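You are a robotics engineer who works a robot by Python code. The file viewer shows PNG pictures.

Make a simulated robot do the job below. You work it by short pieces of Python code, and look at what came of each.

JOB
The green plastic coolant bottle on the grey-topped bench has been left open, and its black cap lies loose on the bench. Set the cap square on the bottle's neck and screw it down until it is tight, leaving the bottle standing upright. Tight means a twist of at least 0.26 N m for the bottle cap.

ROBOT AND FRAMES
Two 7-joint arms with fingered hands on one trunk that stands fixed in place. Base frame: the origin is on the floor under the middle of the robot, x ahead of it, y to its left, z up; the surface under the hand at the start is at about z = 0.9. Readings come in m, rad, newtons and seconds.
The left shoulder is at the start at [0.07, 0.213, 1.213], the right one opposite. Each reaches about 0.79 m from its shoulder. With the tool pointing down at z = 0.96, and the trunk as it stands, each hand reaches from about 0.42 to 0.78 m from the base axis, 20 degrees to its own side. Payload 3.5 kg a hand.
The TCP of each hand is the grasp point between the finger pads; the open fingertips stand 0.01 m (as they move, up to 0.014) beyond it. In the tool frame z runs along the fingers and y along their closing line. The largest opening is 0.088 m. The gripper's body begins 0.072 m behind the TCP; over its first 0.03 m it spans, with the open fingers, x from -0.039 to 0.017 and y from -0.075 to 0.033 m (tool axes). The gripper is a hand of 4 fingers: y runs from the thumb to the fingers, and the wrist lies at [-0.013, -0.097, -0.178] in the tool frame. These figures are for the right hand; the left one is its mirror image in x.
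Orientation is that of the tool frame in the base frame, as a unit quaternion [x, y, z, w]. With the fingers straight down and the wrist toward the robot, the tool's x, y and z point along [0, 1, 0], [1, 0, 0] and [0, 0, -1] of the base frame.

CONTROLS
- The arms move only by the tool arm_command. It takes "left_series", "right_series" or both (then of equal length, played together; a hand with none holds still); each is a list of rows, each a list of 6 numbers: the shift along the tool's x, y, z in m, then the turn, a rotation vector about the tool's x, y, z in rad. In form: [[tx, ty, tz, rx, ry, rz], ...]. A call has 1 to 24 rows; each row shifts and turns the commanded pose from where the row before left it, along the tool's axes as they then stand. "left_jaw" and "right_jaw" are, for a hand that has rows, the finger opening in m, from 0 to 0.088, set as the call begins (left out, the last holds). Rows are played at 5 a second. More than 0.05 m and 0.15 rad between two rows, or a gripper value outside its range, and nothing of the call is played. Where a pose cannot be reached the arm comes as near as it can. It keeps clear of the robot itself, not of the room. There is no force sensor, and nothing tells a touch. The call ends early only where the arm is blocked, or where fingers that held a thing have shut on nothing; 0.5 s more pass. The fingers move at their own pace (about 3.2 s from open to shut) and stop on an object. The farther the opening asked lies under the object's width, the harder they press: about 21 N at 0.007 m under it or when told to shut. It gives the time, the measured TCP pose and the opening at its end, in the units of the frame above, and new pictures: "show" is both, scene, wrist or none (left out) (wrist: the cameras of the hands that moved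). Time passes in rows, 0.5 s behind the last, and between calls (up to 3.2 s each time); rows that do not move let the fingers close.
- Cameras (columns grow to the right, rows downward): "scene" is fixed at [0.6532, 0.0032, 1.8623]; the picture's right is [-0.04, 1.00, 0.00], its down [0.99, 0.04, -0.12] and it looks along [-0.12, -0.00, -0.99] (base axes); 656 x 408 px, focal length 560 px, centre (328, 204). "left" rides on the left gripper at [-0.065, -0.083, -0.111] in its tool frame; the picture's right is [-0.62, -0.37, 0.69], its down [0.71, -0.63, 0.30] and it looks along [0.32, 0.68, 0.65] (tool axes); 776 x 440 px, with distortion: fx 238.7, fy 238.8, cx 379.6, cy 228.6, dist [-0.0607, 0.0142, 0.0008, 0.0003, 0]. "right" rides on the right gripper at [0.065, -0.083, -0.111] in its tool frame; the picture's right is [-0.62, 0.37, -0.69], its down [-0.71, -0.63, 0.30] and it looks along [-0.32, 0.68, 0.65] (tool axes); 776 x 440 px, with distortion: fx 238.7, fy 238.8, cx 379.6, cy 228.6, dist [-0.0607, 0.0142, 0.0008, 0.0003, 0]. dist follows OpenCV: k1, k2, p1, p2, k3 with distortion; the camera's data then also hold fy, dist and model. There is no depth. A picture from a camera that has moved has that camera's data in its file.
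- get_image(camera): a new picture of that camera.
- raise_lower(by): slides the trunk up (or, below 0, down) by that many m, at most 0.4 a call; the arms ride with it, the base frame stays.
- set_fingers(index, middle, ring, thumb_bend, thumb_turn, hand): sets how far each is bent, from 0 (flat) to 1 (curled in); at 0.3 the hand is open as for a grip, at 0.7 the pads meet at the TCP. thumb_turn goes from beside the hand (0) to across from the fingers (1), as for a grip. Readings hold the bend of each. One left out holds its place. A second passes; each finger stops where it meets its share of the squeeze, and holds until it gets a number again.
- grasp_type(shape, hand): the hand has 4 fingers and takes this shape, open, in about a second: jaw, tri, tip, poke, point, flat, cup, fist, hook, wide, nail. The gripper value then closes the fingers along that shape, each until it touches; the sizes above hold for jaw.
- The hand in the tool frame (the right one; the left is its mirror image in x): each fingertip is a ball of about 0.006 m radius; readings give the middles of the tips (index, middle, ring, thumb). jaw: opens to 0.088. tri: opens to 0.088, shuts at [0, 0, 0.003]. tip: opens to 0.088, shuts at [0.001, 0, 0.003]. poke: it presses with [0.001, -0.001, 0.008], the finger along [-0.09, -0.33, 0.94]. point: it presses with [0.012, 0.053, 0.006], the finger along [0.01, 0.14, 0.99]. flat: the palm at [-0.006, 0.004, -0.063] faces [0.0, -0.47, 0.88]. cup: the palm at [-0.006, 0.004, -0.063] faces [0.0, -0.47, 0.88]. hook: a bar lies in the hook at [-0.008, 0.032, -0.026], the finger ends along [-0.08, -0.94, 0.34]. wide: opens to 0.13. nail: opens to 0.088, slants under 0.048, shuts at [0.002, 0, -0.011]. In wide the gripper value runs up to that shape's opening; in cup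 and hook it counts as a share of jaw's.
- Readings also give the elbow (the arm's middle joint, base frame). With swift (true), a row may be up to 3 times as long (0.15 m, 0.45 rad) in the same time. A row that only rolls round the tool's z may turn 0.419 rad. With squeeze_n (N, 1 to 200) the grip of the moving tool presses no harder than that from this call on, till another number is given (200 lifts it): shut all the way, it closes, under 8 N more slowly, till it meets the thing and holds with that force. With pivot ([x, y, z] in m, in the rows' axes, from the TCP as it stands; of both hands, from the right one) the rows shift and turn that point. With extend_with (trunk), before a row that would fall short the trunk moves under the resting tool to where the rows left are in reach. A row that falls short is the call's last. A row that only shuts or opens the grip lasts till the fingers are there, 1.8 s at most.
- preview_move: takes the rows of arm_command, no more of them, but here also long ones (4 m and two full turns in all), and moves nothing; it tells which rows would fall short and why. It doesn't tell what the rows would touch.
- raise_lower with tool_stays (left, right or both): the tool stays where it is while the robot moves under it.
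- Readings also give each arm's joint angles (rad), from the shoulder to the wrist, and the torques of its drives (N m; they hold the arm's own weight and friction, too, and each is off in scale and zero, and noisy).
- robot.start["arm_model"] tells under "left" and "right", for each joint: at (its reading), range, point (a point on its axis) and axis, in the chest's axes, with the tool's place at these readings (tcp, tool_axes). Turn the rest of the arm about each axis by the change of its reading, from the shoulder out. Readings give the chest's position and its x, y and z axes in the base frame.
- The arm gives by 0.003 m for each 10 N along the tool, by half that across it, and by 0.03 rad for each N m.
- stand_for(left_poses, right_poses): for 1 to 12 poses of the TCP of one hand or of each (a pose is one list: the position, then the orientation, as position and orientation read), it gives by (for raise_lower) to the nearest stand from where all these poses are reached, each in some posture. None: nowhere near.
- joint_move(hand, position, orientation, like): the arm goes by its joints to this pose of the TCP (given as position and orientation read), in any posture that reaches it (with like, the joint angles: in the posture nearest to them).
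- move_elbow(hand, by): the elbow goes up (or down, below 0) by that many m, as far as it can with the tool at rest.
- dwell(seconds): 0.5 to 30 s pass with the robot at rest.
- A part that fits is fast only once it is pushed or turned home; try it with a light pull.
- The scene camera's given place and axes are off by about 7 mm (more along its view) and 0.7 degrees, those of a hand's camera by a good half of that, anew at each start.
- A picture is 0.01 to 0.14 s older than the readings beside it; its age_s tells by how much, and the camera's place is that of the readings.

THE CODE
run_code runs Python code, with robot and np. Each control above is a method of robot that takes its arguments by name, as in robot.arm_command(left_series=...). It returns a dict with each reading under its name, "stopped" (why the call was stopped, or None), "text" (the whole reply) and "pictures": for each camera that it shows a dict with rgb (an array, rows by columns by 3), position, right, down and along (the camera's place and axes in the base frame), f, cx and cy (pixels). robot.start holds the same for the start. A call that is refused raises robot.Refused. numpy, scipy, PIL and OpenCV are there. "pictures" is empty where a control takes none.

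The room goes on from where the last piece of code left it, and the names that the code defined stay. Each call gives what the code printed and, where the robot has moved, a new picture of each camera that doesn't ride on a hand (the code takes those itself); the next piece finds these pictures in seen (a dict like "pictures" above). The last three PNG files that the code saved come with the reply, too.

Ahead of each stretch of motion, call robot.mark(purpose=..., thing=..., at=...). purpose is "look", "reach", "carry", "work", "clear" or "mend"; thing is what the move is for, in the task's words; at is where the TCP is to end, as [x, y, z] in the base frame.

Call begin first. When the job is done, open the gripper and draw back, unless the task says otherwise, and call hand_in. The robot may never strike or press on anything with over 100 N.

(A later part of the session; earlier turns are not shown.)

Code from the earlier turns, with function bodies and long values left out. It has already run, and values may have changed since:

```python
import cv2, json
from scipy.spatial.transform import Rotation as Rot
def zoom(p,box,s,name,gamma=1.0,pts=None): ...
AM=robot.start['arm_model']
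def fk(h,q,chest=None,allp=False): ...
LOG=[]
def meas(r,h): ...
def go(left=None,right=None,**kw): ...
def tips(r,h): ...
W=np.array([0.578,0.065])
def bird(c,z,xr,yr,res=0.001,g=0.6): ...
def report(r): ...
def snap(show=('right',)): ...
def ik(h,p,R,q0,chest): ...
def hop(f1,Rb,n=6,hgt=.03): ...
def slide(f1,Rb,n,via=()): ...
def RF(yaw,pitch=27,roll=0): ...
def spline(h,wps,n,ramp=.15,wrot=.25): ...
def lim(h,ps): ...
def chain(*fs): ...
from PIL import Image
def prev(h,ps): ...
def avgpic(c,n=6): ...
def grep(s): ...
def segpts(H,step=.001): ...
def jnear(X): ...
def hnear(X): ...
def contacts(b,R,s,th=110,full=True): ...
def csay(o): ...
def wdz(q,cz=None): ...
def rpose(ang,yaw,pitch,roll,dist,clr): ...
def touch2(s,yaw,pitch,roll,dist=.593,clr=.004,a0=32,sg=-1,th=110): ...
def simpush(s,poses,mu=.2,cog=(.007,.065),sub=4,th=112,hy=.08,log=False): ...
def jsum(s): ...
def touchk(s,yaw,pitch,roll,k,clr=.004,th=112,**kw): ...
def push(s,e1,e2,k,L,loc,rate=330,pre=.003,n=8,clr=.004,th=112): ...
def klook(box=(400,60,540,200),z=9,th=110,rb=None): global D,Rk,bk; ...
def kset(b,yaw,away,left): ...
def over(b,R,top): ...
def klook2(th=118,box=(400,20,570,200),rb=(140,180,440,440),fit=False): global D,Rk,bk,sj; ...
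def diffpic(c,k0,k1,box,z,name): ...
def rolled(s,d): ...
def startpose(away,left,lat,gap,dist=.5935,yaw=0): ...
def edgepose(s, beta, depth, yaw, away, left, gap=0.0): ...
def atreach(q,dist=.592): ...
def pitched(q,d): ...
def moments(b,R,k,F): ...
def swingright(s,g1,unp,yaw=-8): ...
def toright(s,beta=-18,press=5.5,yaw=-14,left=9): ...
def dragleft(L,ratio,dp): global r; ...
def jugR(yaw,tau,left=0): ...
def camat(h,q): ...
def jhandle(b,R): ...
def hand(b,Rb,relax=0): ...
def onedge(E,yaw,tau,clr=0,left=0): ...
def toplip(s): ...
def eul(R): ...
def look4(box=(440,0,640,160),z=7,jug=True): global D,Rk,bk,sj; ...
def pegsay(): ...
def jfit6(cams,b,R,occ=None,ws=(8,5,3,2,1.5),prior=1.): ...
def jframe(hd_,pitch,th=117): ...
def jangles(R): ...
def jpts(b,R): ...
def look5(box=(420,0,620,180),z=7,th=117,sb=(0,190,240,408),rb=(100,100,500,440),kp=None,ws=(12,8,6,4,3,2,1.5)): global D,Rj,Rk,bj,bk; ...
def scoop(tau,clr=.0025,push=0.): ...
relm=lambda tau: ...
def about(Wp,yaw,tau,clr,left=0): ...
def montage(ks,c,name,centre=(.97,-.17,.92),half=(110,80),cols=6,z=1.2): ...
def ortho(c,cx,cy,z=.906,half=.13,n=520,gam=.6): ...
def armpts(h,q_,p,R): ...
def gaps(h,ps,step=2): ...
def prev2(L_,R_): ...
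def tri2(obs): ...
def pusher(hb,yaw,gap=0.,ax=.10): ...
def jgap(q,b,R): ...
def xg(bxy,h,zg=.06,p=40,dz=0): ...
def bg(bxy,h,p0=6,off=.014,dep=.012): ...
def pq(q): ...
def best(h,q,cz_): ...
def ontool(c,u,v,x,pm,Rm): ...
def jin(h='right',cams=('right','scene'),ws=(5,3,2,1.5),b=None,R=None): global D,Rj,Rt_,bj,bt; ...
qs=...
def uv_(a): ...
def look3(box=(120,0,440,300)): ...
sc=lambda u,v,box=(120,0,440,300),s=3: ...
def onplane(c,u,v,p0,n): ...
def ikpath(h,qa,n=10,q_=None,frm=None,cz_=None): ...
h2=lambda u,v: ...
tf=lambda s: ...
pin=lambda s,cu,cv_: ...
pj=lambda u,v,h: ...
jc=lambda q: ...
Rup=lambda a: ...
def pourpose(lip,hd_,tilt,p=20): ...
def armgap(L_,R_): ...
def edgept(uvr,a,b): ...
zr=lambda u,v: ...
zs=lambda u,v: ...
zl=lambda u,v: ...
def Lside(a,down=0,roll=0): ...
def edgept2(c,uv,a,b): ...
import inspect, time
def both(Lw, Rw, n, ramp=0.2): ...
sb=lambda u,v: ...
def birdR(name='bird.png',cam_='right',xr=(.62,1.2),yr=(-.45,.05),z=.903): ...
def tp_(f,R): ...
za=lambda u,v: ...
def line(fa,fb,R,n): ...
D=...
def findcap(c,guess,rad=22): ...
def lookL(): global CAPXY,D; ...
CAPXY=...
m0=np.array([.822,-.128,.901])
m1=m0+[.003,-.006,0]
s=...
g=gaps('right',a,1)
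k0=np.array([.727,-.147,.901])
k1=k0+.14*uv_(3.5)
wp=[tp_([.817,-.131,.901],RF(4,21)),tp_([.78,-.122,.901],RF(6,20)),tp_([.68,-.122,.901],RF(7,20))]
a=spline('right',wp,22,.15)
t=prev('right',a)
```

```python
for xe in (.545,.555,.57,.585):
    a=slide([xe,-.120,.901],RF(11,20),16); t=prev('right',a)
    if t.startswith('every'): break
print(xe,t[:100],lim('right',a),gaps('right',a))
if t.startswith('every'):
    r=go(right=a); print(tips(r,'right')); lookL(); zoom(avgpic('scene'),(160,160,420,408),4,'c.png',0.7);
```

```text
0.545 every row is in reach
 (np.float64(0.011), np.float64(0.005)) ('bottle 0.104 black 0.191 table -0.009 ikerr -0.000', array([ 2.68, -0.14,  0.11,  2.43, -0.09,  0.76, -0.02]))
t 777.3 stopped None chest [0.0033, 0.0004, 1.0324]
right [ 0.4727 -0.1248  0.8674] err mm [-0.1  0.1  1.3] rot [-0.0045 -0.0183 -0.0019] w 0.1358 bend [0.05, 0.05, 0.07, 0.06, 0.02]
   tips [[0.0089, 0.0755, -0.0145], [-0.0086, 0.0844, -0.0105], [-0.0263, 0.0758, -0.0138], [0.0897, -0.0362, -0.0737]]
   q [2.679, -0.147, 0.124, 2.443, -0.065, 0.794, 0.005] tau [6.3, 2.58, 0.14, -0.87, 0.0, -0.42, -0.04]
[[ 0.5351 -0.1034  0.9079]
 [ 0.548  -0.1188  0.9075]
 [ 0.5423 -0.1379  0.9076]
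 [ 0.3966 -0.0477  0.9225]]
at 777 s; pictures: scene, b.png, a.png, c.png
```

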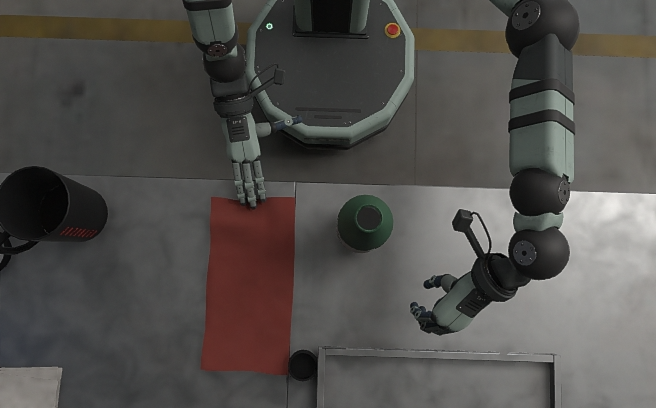

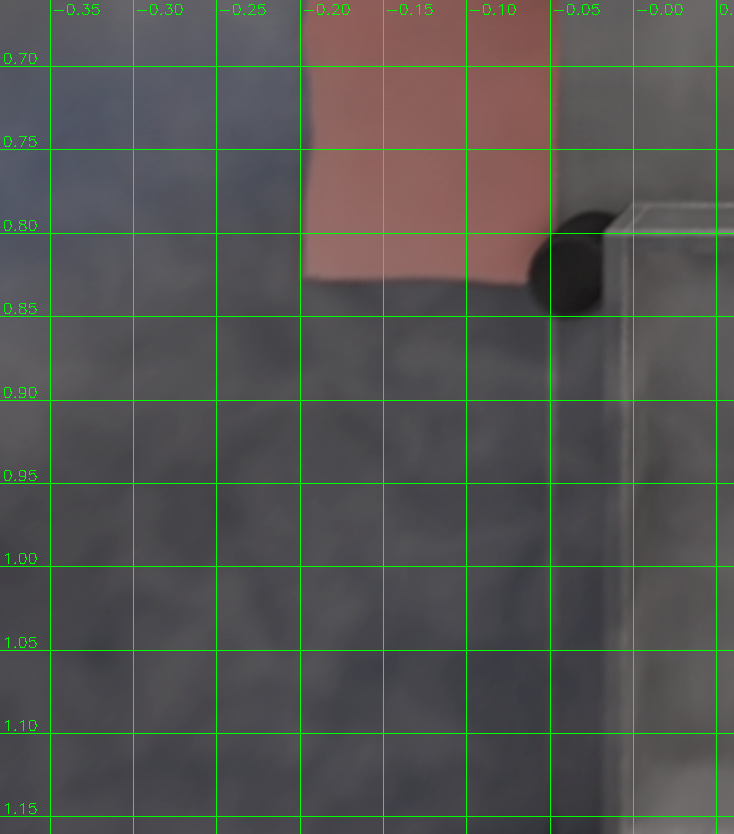

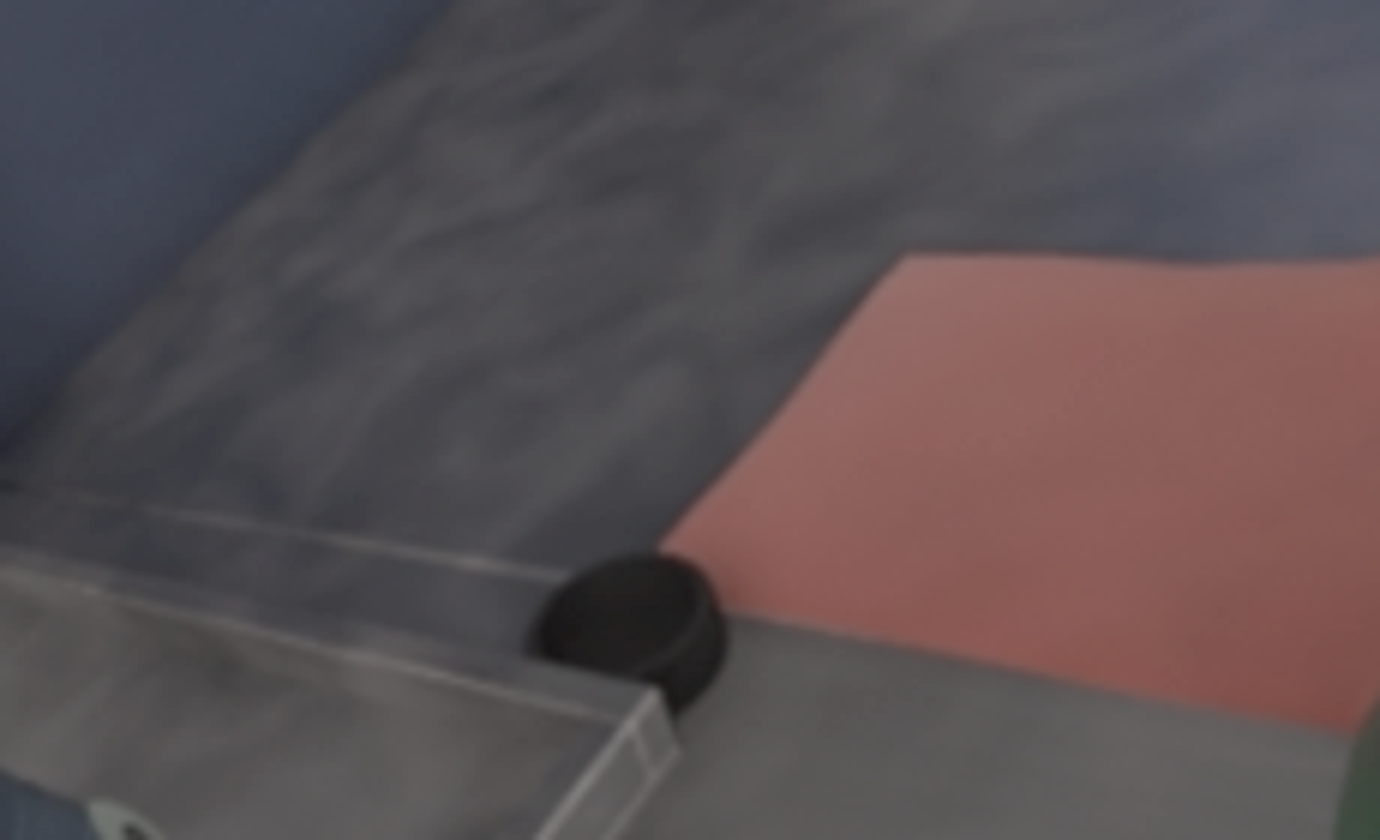

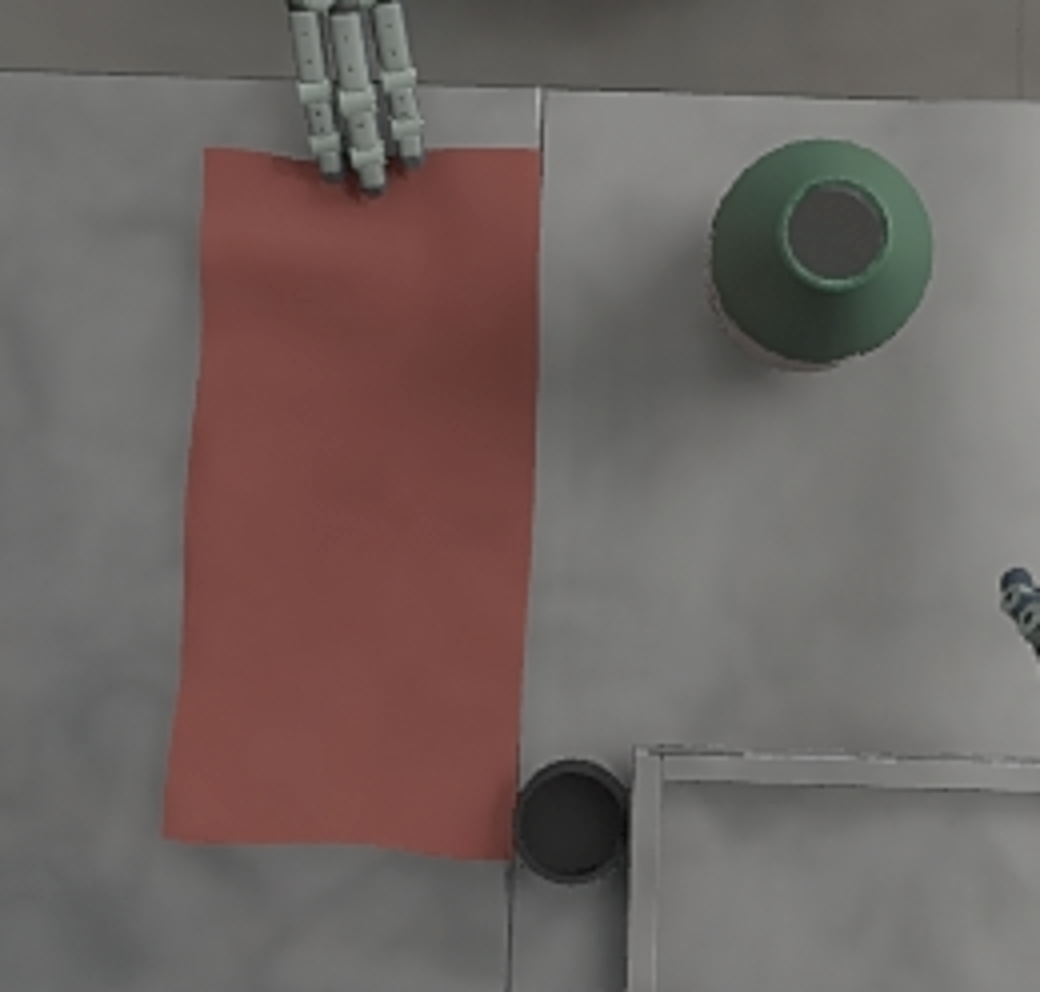

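```python
for i,r_ in enumerate(LOG[:10]):
    print(i,r_.get('time_s'),r_['stopped'],'L',meas(r_,'left')[0],r_['left_width'],r_['left_bend'],r_['left_fingertips'])
    print('     R',meas(r_,'right')[0],r_['right_width'],r_['right_bend'],r_['right_fingertips'])
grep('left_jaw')
```

```text
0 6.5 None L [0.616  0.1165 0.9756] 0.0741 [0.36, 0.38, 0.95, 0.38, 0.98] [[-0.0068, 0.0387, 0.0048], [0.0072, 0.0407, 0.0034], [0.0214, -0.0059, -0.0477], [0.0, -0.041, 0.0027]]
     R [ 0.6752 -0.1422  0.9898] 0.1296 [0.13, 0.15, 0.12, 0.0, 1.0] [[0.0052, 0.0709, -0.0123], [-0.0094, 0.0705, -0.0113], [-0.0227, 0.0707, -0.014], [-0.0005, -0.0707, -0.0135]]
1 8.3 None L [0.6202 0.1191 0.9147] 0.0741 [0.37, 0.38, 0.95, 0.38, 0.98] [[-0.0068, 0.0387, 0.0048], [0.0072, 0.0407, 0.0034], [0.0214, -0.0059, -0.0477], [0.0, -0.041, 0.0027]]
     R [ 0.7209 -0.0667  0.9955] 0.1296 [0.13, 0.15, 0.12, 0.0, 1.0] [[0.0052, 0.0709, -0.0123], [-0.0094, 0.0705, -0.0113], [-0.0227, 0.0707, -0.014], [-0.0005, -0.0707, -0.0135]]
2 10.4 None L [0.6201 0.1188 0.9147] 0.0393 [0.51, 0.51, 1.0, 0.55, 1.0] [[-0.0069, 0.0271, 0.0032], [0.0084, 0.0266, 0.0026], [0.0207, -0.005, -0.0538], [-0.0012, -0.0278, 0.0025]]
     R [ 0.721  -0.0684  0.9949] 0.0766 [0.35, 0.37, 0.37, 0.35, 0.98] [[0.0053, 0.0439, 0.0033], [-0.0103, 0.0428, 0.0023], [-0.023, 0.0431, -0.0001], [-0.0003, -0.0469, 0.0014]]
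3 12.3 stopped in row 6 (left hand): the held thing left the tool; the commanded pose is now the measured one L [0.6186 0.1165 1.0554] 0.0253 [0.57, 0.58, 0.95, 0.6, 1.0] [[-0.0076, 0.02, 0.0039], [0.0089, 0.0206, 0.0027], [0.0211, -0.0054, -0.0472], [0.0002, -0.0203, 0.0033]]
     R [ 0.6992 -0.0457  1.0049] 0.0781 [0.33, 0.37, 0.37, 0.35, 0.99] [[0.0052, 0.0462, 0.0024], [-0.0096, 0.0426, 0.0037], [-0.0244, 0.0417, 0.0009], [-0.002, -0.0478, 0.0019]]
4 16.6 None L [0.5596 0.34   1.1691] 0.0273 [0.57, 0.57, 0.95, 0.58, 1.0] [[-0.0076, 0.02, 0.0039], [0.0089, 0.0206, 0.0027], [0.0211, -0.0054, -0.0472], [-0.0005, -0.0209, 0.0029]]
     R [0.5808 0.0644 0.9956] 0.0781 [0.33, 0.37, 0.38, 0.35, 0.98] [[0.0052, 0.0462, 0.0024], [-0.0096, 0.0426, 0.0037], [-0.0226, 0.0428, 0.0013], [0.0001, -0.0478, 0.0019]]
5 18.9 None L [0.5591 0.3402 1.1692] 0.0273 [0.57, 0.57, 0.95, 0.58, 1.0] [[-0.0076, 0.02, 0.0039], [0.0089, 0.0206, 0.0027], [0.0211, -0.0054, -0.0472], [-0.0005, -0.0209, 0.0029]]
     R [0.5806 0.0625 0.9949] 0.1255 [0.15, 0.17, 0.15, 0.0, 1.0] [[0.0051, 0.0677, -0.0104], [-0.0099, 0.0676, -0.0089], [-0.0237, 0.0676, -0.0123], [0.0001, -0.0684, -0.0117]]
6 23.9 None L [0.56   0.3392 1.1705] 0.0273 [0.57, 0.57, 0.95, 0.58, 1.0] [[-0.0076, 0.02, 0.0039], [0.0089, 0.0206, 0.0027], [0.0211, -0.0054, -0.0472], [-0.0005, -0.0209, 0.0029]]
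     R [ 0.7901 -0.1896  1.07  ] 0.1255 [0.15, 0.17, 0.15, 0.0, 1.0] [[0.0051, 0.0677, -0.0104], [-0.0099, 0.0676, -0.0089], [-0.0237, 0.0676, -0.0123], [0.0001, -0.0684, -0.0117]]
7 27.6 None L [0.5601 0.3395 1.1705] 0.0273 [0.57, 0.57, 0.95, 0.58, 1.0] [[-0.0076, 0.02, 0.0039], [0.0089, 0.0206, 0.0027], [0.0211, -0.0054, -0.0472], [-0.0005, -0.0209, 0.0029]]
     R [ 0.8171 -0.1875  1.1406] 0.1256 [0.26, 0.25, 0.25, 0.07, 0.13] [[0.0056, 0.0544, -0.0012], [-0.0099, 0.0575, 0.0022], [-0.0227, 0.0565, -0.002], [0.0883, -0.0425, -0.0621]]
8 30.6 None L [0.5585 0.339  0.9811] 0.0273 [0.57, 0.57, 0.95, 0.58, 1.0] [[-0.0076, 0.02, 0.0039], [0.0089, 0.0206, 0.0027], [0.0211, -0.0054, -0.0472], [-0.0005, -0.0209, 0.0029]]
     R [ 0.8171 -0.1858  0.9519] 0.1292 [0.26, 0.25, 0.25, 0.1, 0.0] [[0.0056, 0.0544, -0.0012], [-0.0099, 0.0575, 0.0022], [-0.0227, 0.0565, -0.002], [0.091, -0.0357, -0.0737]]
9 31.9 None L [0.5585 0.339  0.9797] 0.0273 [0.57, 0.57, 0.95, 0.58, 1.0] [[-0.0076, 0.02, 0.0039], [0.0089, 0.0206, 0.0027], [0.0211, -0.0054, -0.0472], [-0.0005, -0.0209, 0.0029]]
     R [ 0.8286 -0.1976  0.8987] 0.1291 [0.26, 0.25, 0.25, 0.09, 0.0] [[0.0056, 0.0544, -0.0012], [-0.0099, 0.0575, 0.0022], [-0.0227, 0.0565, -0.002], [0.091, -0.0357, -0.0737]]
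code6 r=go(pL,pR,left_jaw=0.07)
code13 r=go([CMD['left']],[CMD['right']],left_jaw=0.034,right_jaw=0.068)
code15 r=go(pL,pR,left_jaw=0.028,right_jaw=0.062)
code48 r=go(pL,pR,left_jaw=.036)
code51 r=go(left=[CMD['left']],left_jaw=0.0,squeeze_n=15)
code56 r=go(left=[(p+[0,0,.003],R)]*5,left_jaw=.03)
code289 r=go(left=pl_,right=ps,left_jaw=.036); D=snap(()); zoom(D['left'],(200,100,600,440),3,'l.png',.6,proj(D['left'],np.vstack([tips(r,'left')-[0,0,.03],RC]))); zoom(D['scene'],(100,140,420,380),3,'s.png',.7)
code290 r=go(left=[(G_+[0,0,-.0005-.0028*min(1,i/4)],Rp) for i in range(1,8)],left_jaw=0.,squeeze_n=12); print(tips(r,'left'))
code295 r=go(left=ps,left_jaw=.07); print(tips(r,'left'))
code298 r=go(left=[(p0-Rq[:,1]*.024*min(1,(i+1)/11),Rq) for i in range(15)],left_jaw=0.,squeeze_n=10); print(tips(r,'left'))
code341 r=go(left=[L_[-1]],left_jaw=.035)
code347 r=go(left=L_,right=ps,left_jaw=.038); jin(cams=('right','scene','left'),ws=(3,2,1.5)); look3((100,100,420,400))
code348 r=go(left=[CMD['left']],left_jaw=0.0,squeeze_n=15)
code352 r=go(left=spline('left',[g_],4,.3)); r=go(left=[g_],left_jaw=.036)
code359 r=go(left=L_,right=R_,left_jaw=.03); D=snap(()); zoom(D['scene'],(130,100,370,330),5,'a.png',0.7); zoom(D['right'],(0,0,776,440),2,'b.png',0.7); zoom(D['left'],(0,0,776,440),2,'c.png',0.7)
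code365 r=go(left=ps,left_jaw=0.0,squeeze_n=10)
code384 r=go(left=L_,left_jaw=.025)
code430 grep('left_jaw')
at 777 s; pictures: none, as the robot has not moved
```

```python
def fitcap(c,guess,z=.9179,box=.04,thr=None):
    res=.0002; im=bird(c,z,(guess[0]-box,guess[0]+box),(guess[1]-box,guess[1]+box),res,.6)
    return im
sc=dict(D['scene'],rgb=avgpic('scene')['rgb']); g=np.array([.81,-.022])
ims=[]
for c in (sc,D['left']):
    im=fitcap(c,g).copy(); cv2.circle(im,(200,200),int(.0241/.0002),(255,0,0),1); cv2.drawMarker(im,(200,200),(0,255,0),0,10); ims.append(im[:400,:400])
Image.fromarray(np.hstack(ims)).resize((1600,800)).save('a.png')
Tb=np.array([-.009,.046,.0035])
def tb_(f,R): return (np.array(f)-R@Tb,R)
wp=[tb_([.56,-.115,.97],RF(14,20)),tb_([.72,-.07,.985],RF(27,20)),tb_([.805,-.024,.96],RF(30,20))]
a=spline('right',wp,16,.2); print(prev('right',a),gaps('right',a,1),lim('right',a))
TH=np.array([.0897,-.0362,-.0737]); print(min(np.hypot(*((p+R@TH)[:2]-W[:2])) for p,R in a))
```

```text
every row is in reach
 ('bottle 0.054 black 0.161 table 0.006 ikerr -0.000', array([ 1.99, -0.07,  0.16,  0.68, -0.28, -0.37, -0.22])) (np.float64(0.032), np.float64(0.047))
0.09084273178473819
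at 777 s; pictures: scene, a.png
```

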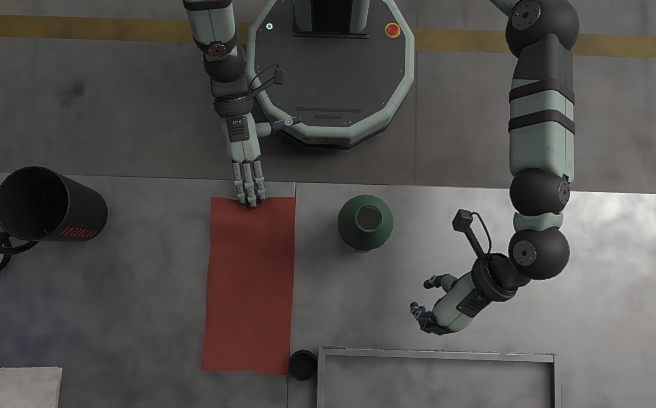

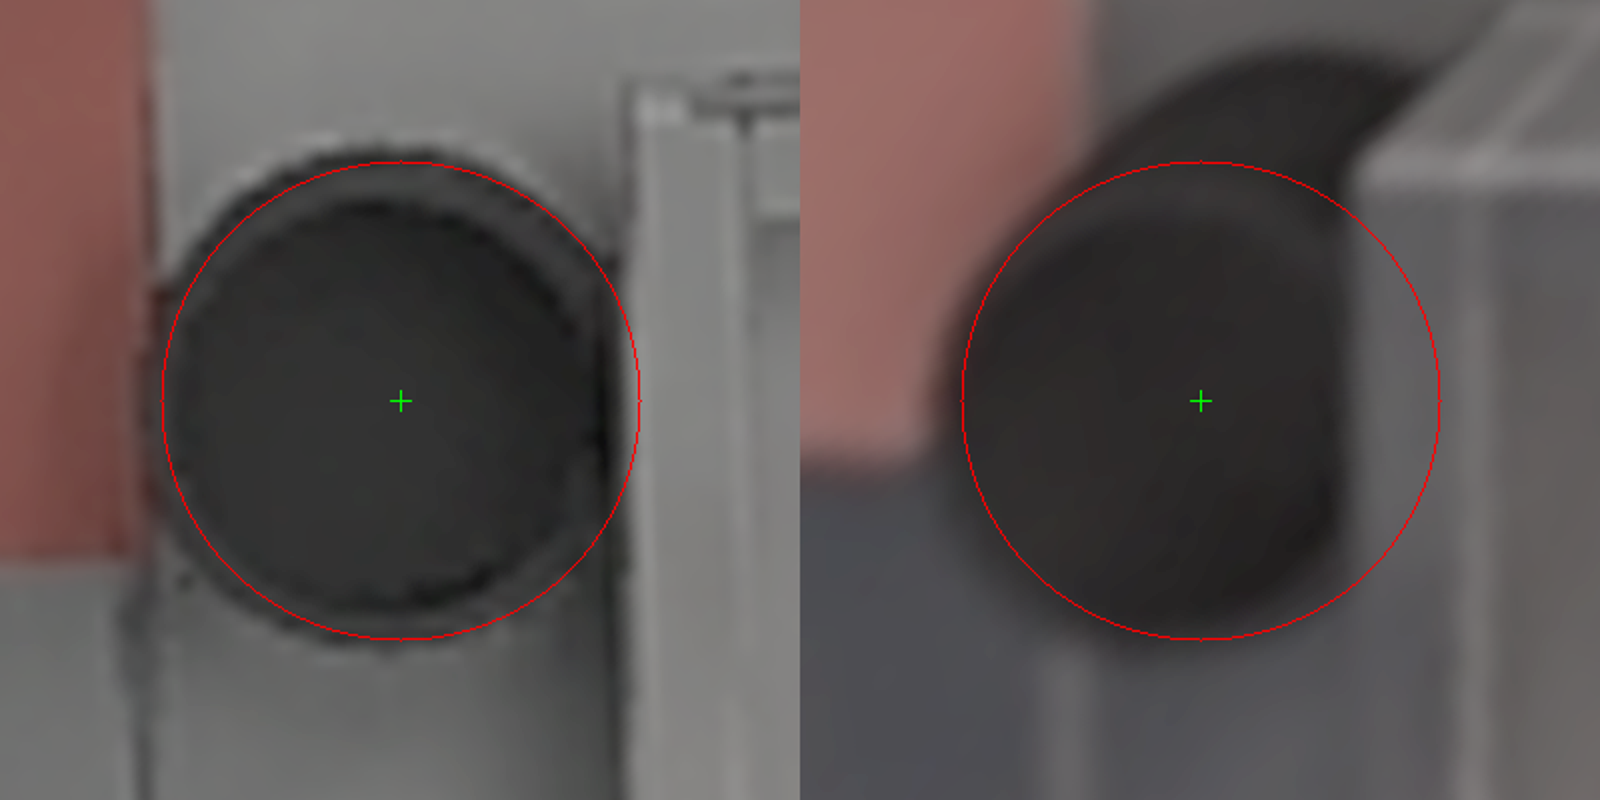

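```python
CAPXY=np.array([.811,-.024])
robot.mark(purpose='mend',thing='black cap (draw it clear of the tray)',at=[float(v) for v in a[-1][0]])
r=go(right=a)
r=robot.set_fingers(middle=.35,hand='right'); LOG.append(r); report(r); print(tips(r,'right'))
D=snap(('left',))
```

```text
t 781.4 stopped None chest [0.0041, -0.0001, 1.0318]
right [ 0.7615 -0.039   0.9443] err mm [-0.5 -0.6 -3.3] rot [-0.0023  0.0001 -0.0086] w 0.1353 bend [0.06, 0.08, 0.08, 0.06, 0.02]
   tips [[0.0099, 0.074, -0.0135], [-0.0088, 0.0799, -0.0077], [-0.0268, 0.0747, -0.0121], [0.0897, -0.0362, -0.0737]]
   q [2.005, -0.066, 0.161, 0.709, -0.272, -0.353, -0.223] tau [17.44, 2.12, 1.16, -5.51, -0.27, 0.75, 0.01]
t 782.7 stopped None chest [0.0042, -0.0001, 1.0318]
right [ 0.7617 -0.0393  0.9444] err mm [-0.3 -0.9 -3.2] rot [-0.0023  0.0001 -0.0086] w 0.1353 bend [0.06, 0.29, 0.08, 0.06, 0.02]
   tips [[0.0099, 0.074, -0.0135], [-0.0088, 0.051, 0.0044], [-0.0268, 0.0747, -0.0121], [0.0897, -0.0362, -0.0737]]
   q [2.004, -0.066, 0.161, 0.707, -0.272, -0.353, -0.223] tau [17.19, 1.59, 1.45, -5.78, -0.22, 0.69, 0.04]
[[ 0.8133  0.0014  0.9823]
 [ 0.8091 -0.0226  0.9577]
 [ 0.8324 -0.03    0.9813]
 [ 0.666   0.0097  1.0012]]
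at 783 s; pictures: scene, left.png
```

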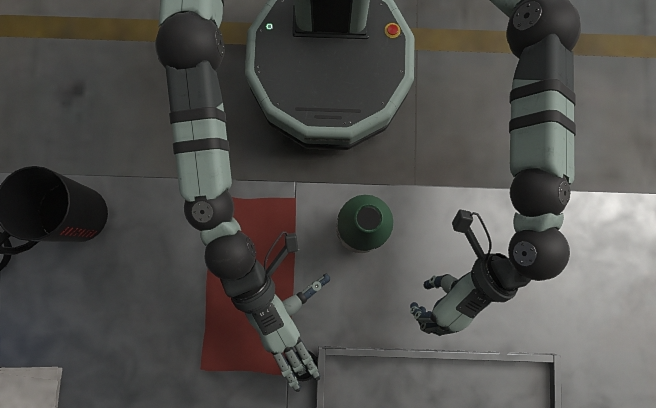

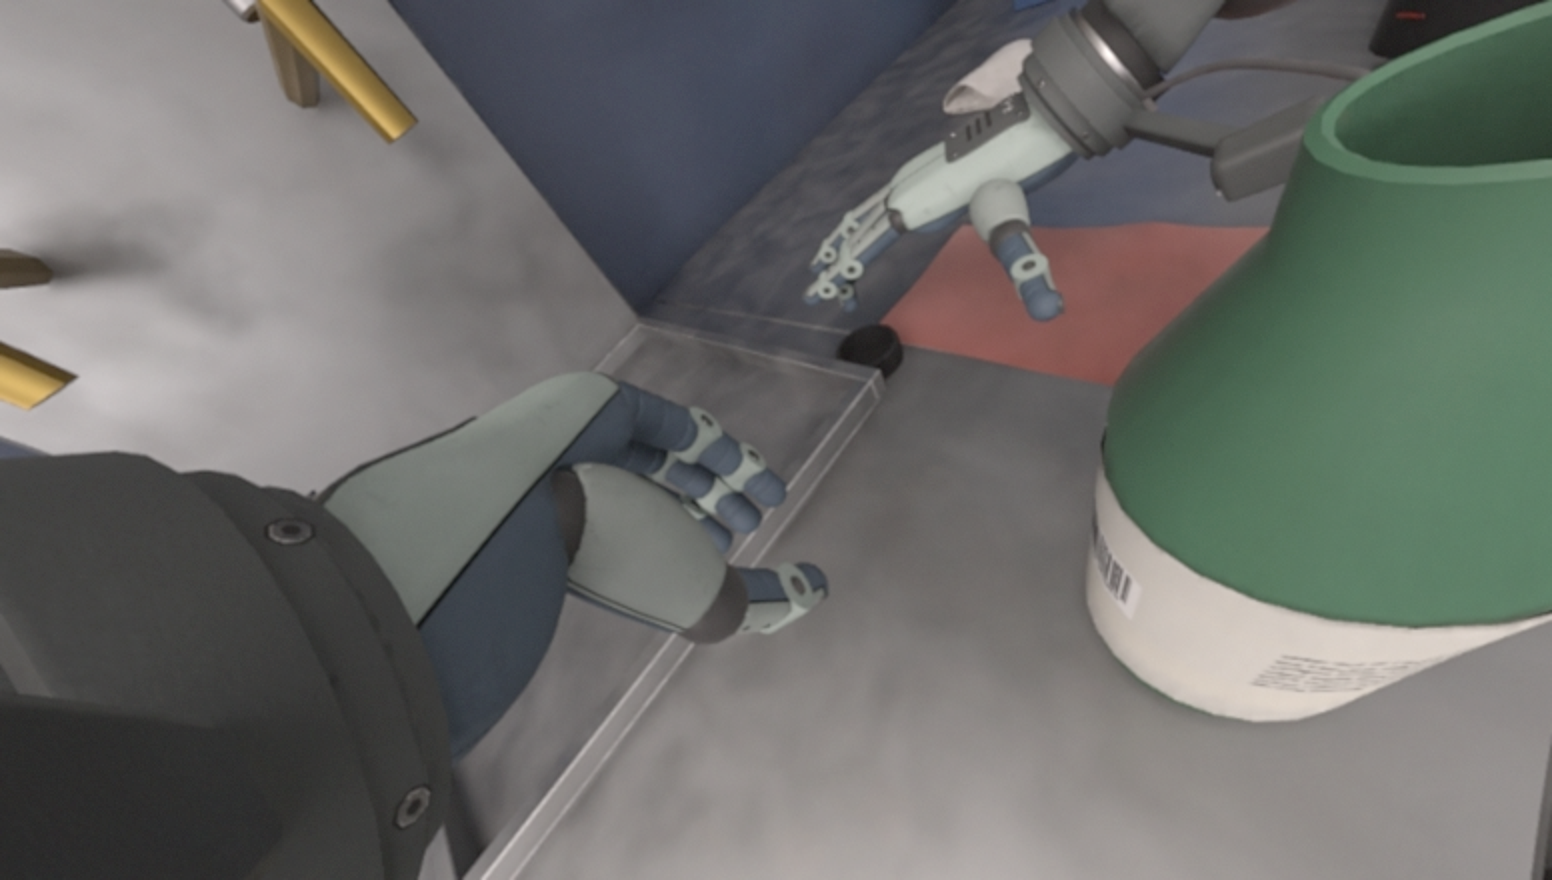

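```python
rr=robot.get_image(camera='left'); print(rr.get('right_fingertips'),rr.get('right_bend'))
if rr.get('right_fingertips'): Tb=np.array(rr['right_fingertips'][1])
a=spline('right',[tb_([.809,-.024,.915],RF(30,20))],6,.3); t=prev('right',a); print(t,gaps('right',a,1))
if t.startswith('every'):
    r=go(right=a); print(tips(r,'right')); D=snap(()); zoom(avgpic('left'),(380,110,500,210),11,'a.png',0.6);
```

```text
None None
every row is in reach
 ('bottle 0.054 black 0.155 table 0.028 ikerr -0.000', array([ 1.91, -0.07,  0.15,  0.66, -0.28, -0.31, -0.24]))
t 784.2 stopped None chest [0.0043, -0.0002, 1.0318]
right [ 0.7656 -0.039   0.9009] err mm [-0.4 -0.6 -1.7] rot [-0.0023  0.0001 -0.0086] w 0.1353 bend [0.06, 0.35, 0.08, 0.06, 0.02]
   tips [[0.0099, 0.074, -0.0135], [-0.0089, 0.0454, 0.0023], [-0.0268, 0.0747, -0.0121], [0.0897, -0.0362, -0.0737]]
   q [1.922, -0.072, 0.152, 0.7, -0.272, -0.281, -0.246] tau [17.58, 0.97, 1.07, -5.37, -0.16, 0.75, 0.05]
[[ 0.8172  0.0017  0.9388]
 [ 0.8078 -0.0253  0.9142]
 [ 0.8363 -0.0297  0.9378]
 [ 0.6699  0.01    0.9577]]
at 784 s; pictures: scene, a.png
```

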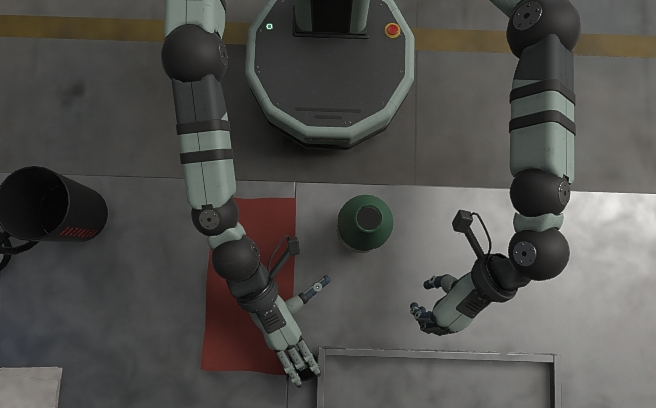

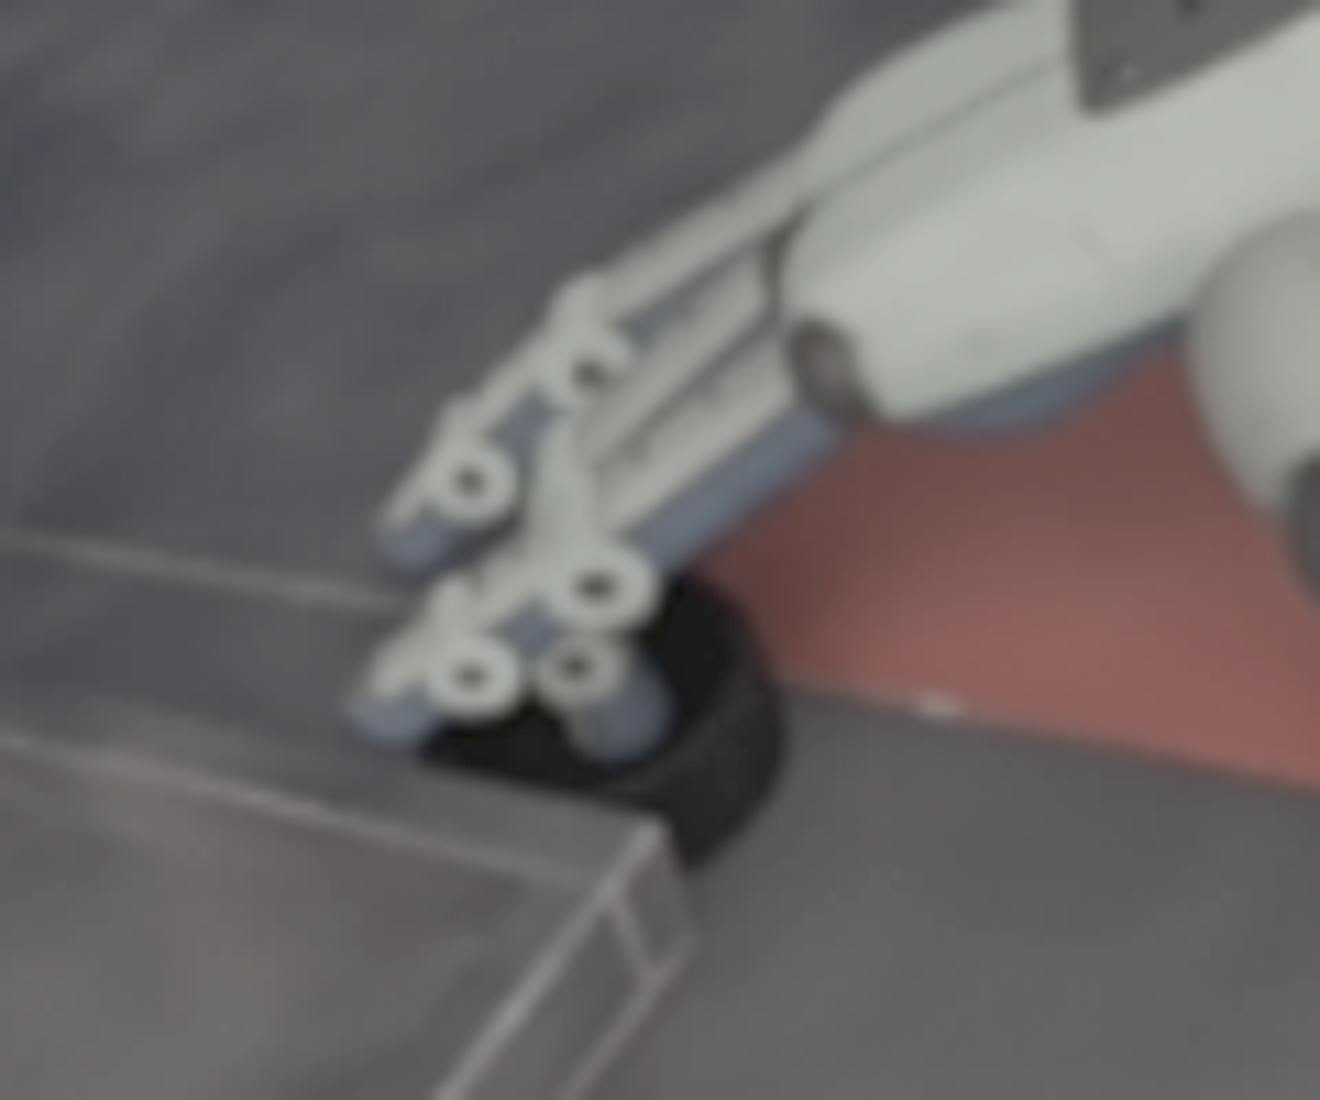

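```python
Tb=np.array([-.0089,.0454,.0023])
wp=[tb_([.800,-.024,.9125],RF(31,20)),tb_([.735,-.024,.9125],RF(44,20)),tb_([.662,-.008,.9125],RF(54,20))]
a=spline('right',wp,16,.2); t=prev('right',a); g=gaps('right',a,1); dth=min(np.hypot(*((p+R@TH)[:2]-W[:2])) for p,R in a); print(t,g,dth)
if t.startswith('every') and dth>.075 and float(g[0].split()[1])>.03:
    r=go(right=a); print(tips(r,'right')); D=snap(('left',)); zoom(avgpic('scene'),(180,170,420,390),5,'a.png',0.6);
```

```text
every row is in reach
 ('bottle 0.054 black 0.112 table 0.024 ikerr -0.000', array([ 2.24,  0.05,  0.06,  1.4 , -0.69, -0.12, -0.61])) 0.08764935254863104
t 788.5 stopped None chest [0.0037, -0.0003, 1.0318]
right [ 0.6278 -0.0391  0.8966] err mm [-1.5 -1.2 -2.5] rot [-0.0086 -0.0007 -0.0085] w 0.1353 bend [0.06, 0.35, 0.08, 0.06, 0.02]
   tips [[0.0099, 0.074, -0.0135], [-0.0092, 0.0446, 0.0032], [-0.0268, 0.0747, -0.0121], [0.0897, -0.0362, -0.0737]]
   q [2.244, 0.045, 0.051, 1.405, -0.695, -0.112, -0.614] tau [13.84, 0.76, 1.69, -4.61, -0.46, 0.4, 0.07]
[[ 0.6584  0.0193  0.9341]
 [ 0.6608 -0.0099  0.9086]
 [ 0.6886 -0.0016  0.9332]
 [ 0.5204 -0.0329  0.9534]]
at 789 s; pictures: scene, left.png, a.png
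```

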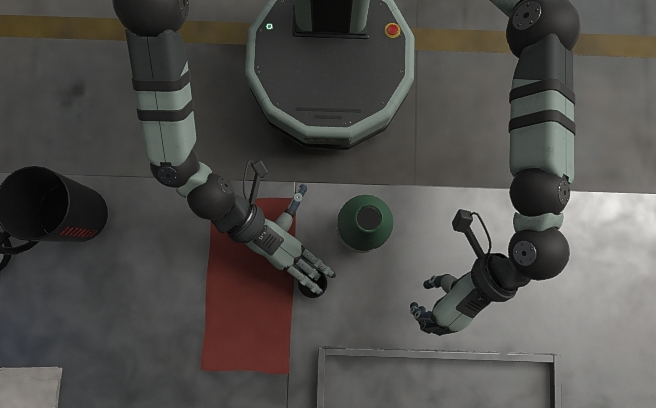

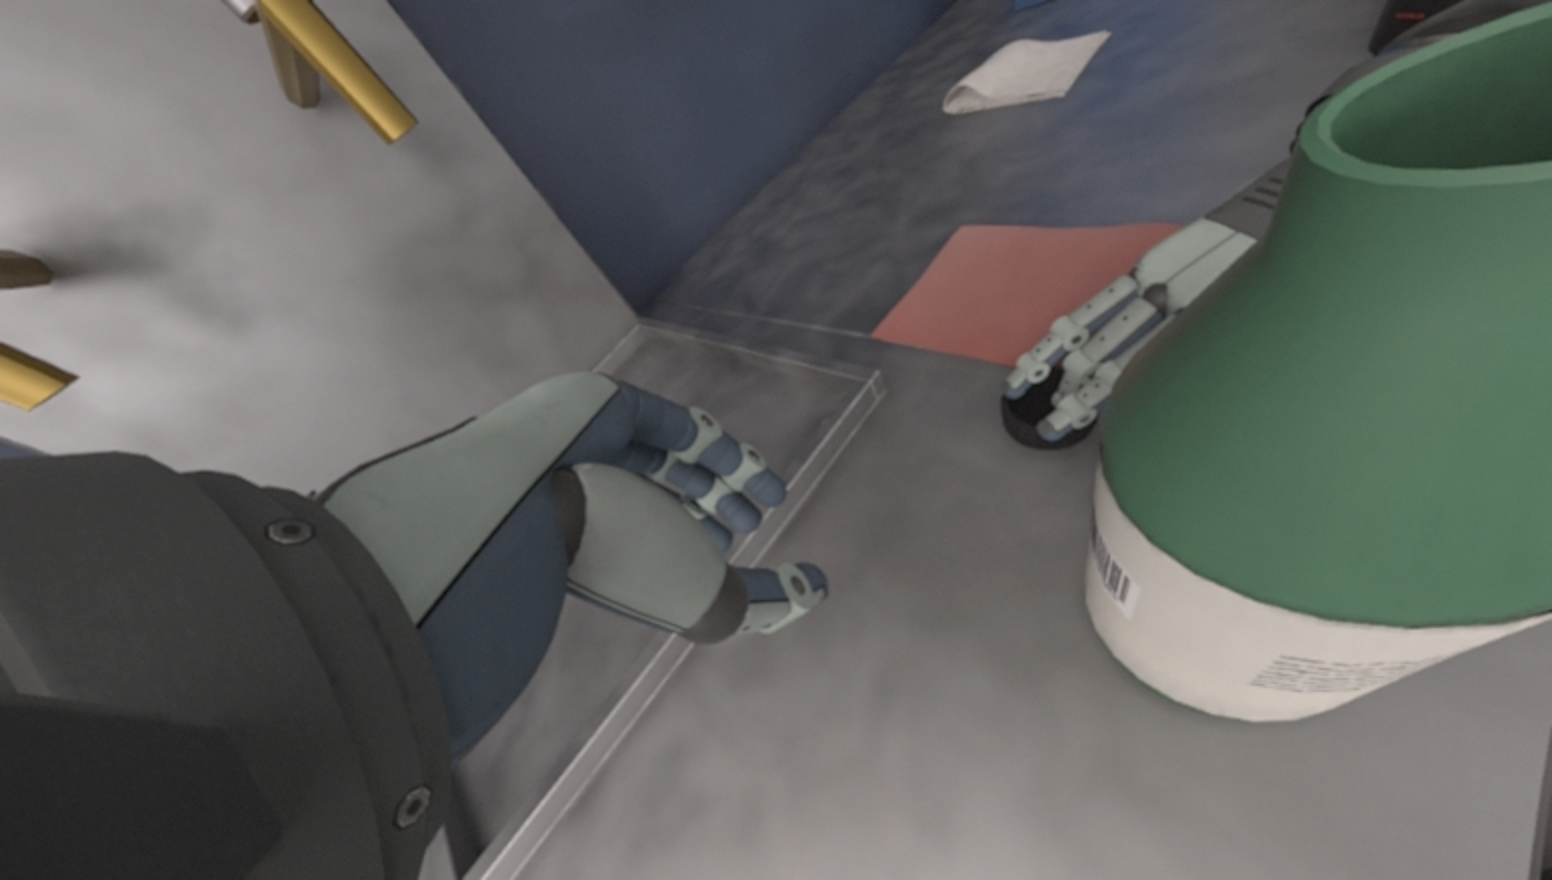

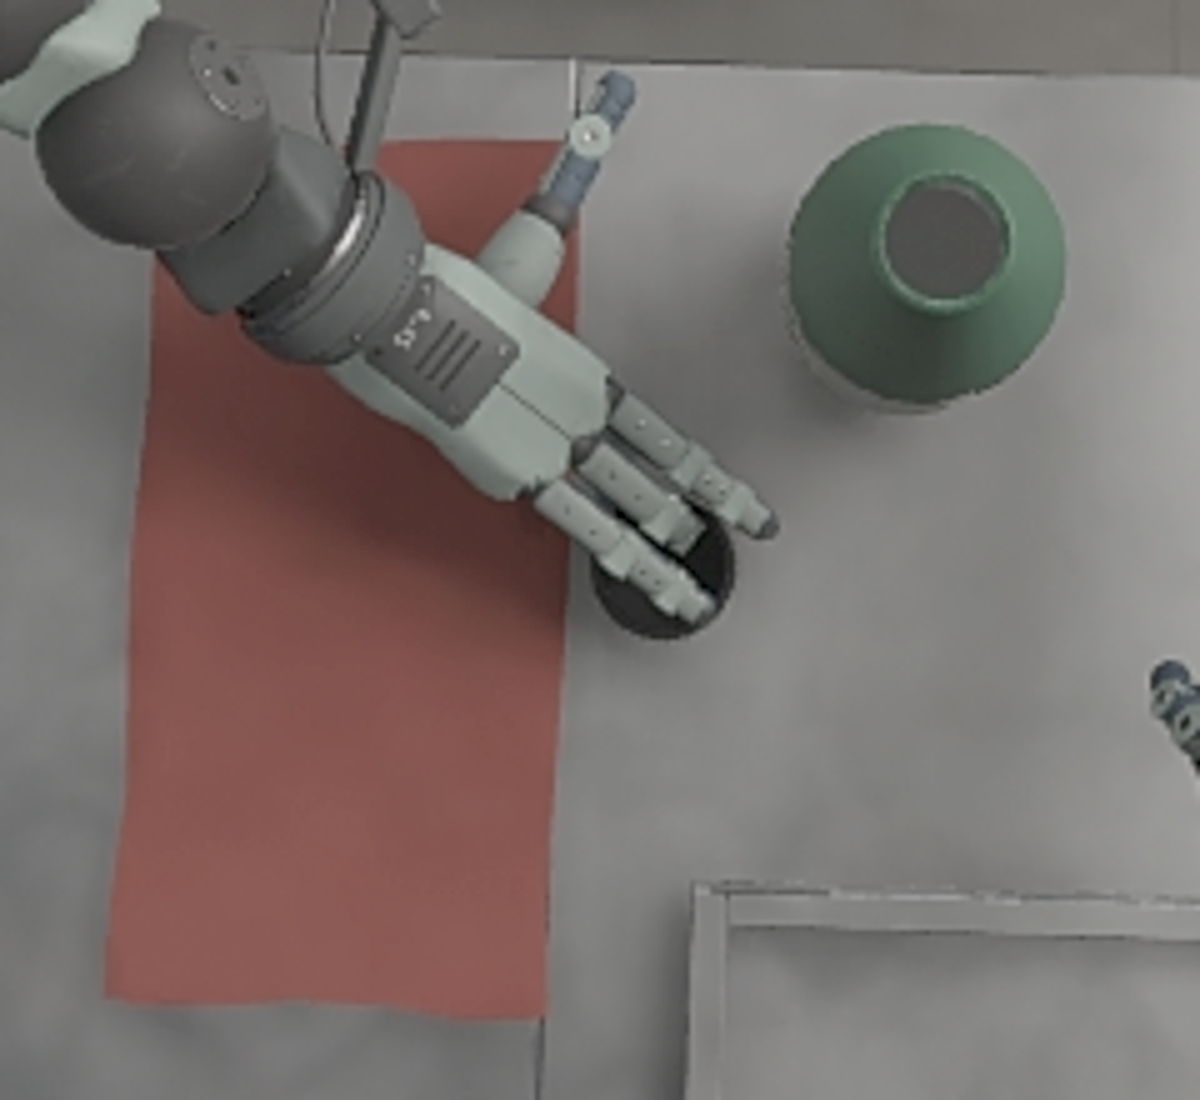

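```python
print(qs); print(AM['left']['range'])
def arm_s(h,q_,p,R,ch):
    pts=fk(h,q_,ch,True)[2]; m=np.array([1 if h=='right' else -1,1,1])
    return [(pts[4][0],.042),(pts[5][0],.042),(pts[6][0],.036),((pts[3][0]+3*pts[4][0])/4,.05),((pts[3][0]+pts[4][0])/2,.055),(pts[3][0],.06),(p+R@(m*[.065,-.083,-.111]),.025),(p+R@(m*[-.011,-.005,-.075]),.032),(p+R@(m*[-.011,.02,-.05]),.028),(p+R@(m*[-.012,-.045,-.11]),.038)]
zs_=np.linspace(.9,1.095,40); rrb=np.interp(zs_,[.9,1.03,1.074,1.095],[.0425,.0425,.02,.02])
def envgap(A):
    gb=min(np.hypot(np.maximum(np.hypot(x[0]-W[0],x[1]-W[1])-rrb,0),x[2]-zs_).min()-r_ for x,r_ in A)
    gk=min(np.hypot(max(0,np.hypot(x[0]-.571,x[1]+.4196)-.055),max(0,x[2]-1.06))-r_ for x,r_ in A)
    gt=min(np.hypot(max(0,.501-x[0]),max(0,x[2]-.9005))-r_ for x,r_ in A)
    return gb,gk,gt
def hposes(pc,psi,e,rho,dl):
    a=np.r_[np.cos(np.radians(e))*uv_(psi)[:2],np.sin(np.radians(e))]
    y0=uv_(psi-90)   # forward
    yr=Rot.from_rotvec(-np.radians(rho)*a).apply(y0); yl=Rot.from_rotvec(-np.radians(rho+dl)*a).apply(y0)
    Rr=np.array([np.cross(yr,a),yr,a]).T; Rl=np.array([np.cross(yl,-a),yl,-a]).T
    return (pc-.003*a,Rr),(pc+.003*a,Rl)
print(hposes(np.array([.6,-.1,1.]),90,0,45,-90))
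rng=np.random.default_rng(0); res=[]; t0=time.time()
QR=np.array([2.3,.6,.3,1.6,0,.3,-1.]); QL=np.array([1.5,.3,1.3,1.5,0,.8,-.4])
def margin(h,q): rg=np.array(AM[h]['range']); return float(np.min(np.minimum(q-rg[:,0],rg[:,1]-q)))
def evalh(v):
    pc=v[:3]; ch=np.array([.004,0,v[7]]); Pr,Pl=hposes(pc,*v[3:7])
    for h,P in (('right',Pr),('left',Pl)):
        m=np.array([1 if h=='right' else -1,1,1])
        if min(envgap([(P[0]+P[1]@(m*[-.013,-.097,-.178]),.042),(P[0]+P[1]@(m*[.065,-.083,-.111]),.025)]))<.015: return None
    ql,el=ik('left',*Pl,QL,ch)
    if el>.005: return None
    Al=arm_s('left',ql,*Pl,ch); gl=envgap(Al)
    if min(gl)<.015: return None
    qr,er=ik('right',*Pr,QR,ch)
    if er>.005: return None
    Ar=arm_s('right',qr,*Pr,ch); gr=envgap(Ar)
    return dict(v=v,ql=ql,qr=qr,gl=gl,gr=gr,ml=margin('left',ql),mr=margin('right',qr),g=min(*gl,*gr))
n=0
while time.time()-t0<50:
    n+=1
    v=np.array([rng.uniform(.55,.7),rng.uniform(-.2,-.04),rng.uniform(.955,1.04),rng.uniform(70,135),rng.uniform(-30,30),rng.uniform(-80,100),rng.choice([-1,1])*rng.uniform(75,90),rng.choice([1.03,1.12,1.21])])
    o=evalh(v)
    if o and o['g']>.02: res.append(o)
print(n,len(res))
res.sort(key=lambda o:-(min(o['ml'],o['mr'],.35)+3*min(o['g'],.04)-2*(o['v'][2]-.95)))
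for o in res[:14]: print(np.round(o['v'],3),o['ql'],o['qr'],np.round(o['gl'],3),np.round(o['gr'],3),round(o['ml'],2),round(o['mr'],2))
```

```text
[array([ 2.4,  0.6,  0.8,  1.8,  0.5,  0. , -0.5]), array([ 1.5,  0.9,  0.9,  1.8,  0. ,  0. , -0.5]), array([ 1. ,  0.4,  0.6,  1.9,  0. ,  0. , -0.5]), array([2. , 0.2, 0.4, 1.7, 1. , 0. , 1. ]), array([ 1. ,  0.6,  1.3,  1.5, -1. ,  0. , -1.8])]
[[-1.15192, 2.96706], [-0.40143, 2.56563], [-2.56563, 2.56563], [0.03491, 2.51327], [-1.46608, 1.46608], [-2.00713, 2.00713], [-3.00197, 3.00197]]
((array([ 0.6  , -0.103,  1.   ]), array([[-0.7071,  0.7071,  0.    ],
       [ 0.    ,  0.    ,  1.    ],
       [ 0.7071,  0.7071,  0.    ]])), (array([ 0.6  , -0.097,  1.   ]), array([[-0.7071,  0.7071, -0.    ],
       [ 0.    ,  0.    , -1.    ],
       [-0.7071, -0.7071, -0.    ]])))
3322 18
[  0.561  -0.112   0.982  99.175   4.356 -70.309  89.041   1.03 ] [ 1.46  0.48  1.36  1.79 -0.46  0.47 -0.55] [ 1.97  0.82  1.13  1.41  0.42 -0.96  0.9 ] [0.021 0.281 0.026] [0.158 0.024 0.027] 0.72 1.0
[  0.564  -0.136   1.012 104.383  -8.372 -62.933  82.993   1.12 ] [ 1.19  0.24  1.27  1.5  -0.95  0.38 -0.74] [ 2.01  0.77  0.95  1.37  0.45 -0.91  0.6 ] [0.051 0.256 0.03 ] [0.185 0.039 0.068] 0.52 0.96
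[  0.559  -0.113   1.004 105.974   3.575 -69.911  75.523   1.03 ] [ 1.52  0.47  1.48  1.9  -0.19  0.78 -0.24] [ 1.97  0.73  1.2   1.23  0.63 -1.13  0.7 ] [0.038 0.28  0.058] [0.158 0.022 0.05 ] 0.61 0.84
[  0.565  -0.081   1.016 119.216 -15.32   54.627 -75.706   1.12 ] [ 1.19  0.41  1.41  1.86 -0.75  0.85 -0.23] [ 1.22  0.48  1.82  0.77 -0.08 -1.49 -1.06] [0.029 0.304 0.054] [0.11  0.032 0.039] 0.65 0.52
[  0.558  -0.11    1.01  133.35    6.76  -41.32   75.803   1.03 ] [ 2.09  0.02  0.82  1.9  -0.22  1.51  0.06] [ 1.79  0.5   1.21  0.78  0.49 -1.59  0.14] [0.057 0.28  0.061] [0.137 0.021 0.054] 0.42 0.42
[  0.551  -0.087   1.02  106.334  -1.114 -75.57   77.589   1.12 ] [ 1.32  0.51  1.34  1.89 -0.59  0.67 -0.46] [ 1.9   0.67  1.11  1.3   0.57 -1.02  0.75] [0.02  0.307 0.068] [0.135 0.069 0.07 ] 0.62 0.9
[  0.552  -0.147   1.021  90.989 -25.326  37.279 -79.132   1.12 ] [ 1.19  0.4   1.64  1.61 -0.08  0.1   0.48] [ 1.92  0.95  0.62  1.61 -0.74 -0.46 -0.58] [0.025 0.229 0.05 ] [0.188 0.021 0.095] 0.8 0.73
[  0.558  -0.098   1.027  99.216 -23.744  58.249 -87.657   1.21 ] [ 1.03  0.44  1.46  1.58 -0.51  0.16  0.14] [ 1.22  0.69  1.31  1.06 -0.81 -0.98 -0.86] [0.023 0.281 0.054] [0.135 0.022 0.061] 0.84 0.66
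[  0.554  -0.106   1.029  97.946  24.243 -63.825  77.883   1.12 ] [ 1.62  0.51  1.38  1.86  0.05  0.53 -0.34] [ 1.6   0.92  1.21  1.48 -0.14 -0.87  1.03] [0.027 0.284 0.116] [0.14  0.022 0.058] 0.65 1.03
[  0.55   -0.139   1.019  98.449   6.526  16.634 -80.99    1.21 ] [1.37 0.31 1.7  1.55 0.73 0.24 0.93] [ 1.14  0.76  1.09  1.14 -1.16 -0.58  0.03] [0.053 0.253 0.074] [0.182 0.03  0.02 ] 0.71 0.31
[  0.563  -0.125   1.038 100.754  -3.69  -33.177  76.73    1.21 ] [ 1.07  0.15  1.16  1.08 -1.14 -0.02 -0.86] [ 1.79  0.89  0.82  1.54 -0.21 -0.55  0.39] [0.024 0.268 0.021] [0.171 0.032 0.093] 0.33 0.97
[  0.556  -0.183   1.034 107.295  -6.567 -54.178  87.134   1.21 ] [ 1.04 -0.05  1.12  1.01 -1.17  0.26 -0.82] [ 1.84  0.86  0.9   1.31  0.26 -0.94  0.37] [0.095 0.211 0.046] [0.23  0.022 0.089] 0.3 1.07
[  0.588  -0.19    1.026 118.679 -18.184 -78.393  78.993   1.21 ] [ 1.   -0.19  1.16  0.89 -1.08  0.58 -0.32] [ 1.82  0.35  0.56  0.67  0.46 -1.45  0.4 ] [0.121 0.198 0.04 ] [0.24  0.06  0.093] 0.21 0.56
[  0.622  -0.138   1.033  75.917  10.179  13.959 -82.255   1.21 ] [ 1.64 -0.11  1.14  0.55  0.53 -0.87  0.77] [ 1.27  0.66  0.88  1.19 -1.19 -0.   -0.02] [0.02  0.259 0.091] [0.193 0.063 0.027] 0.29 0.28
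at 789 s; pictures: none, as the robot has not moved
```

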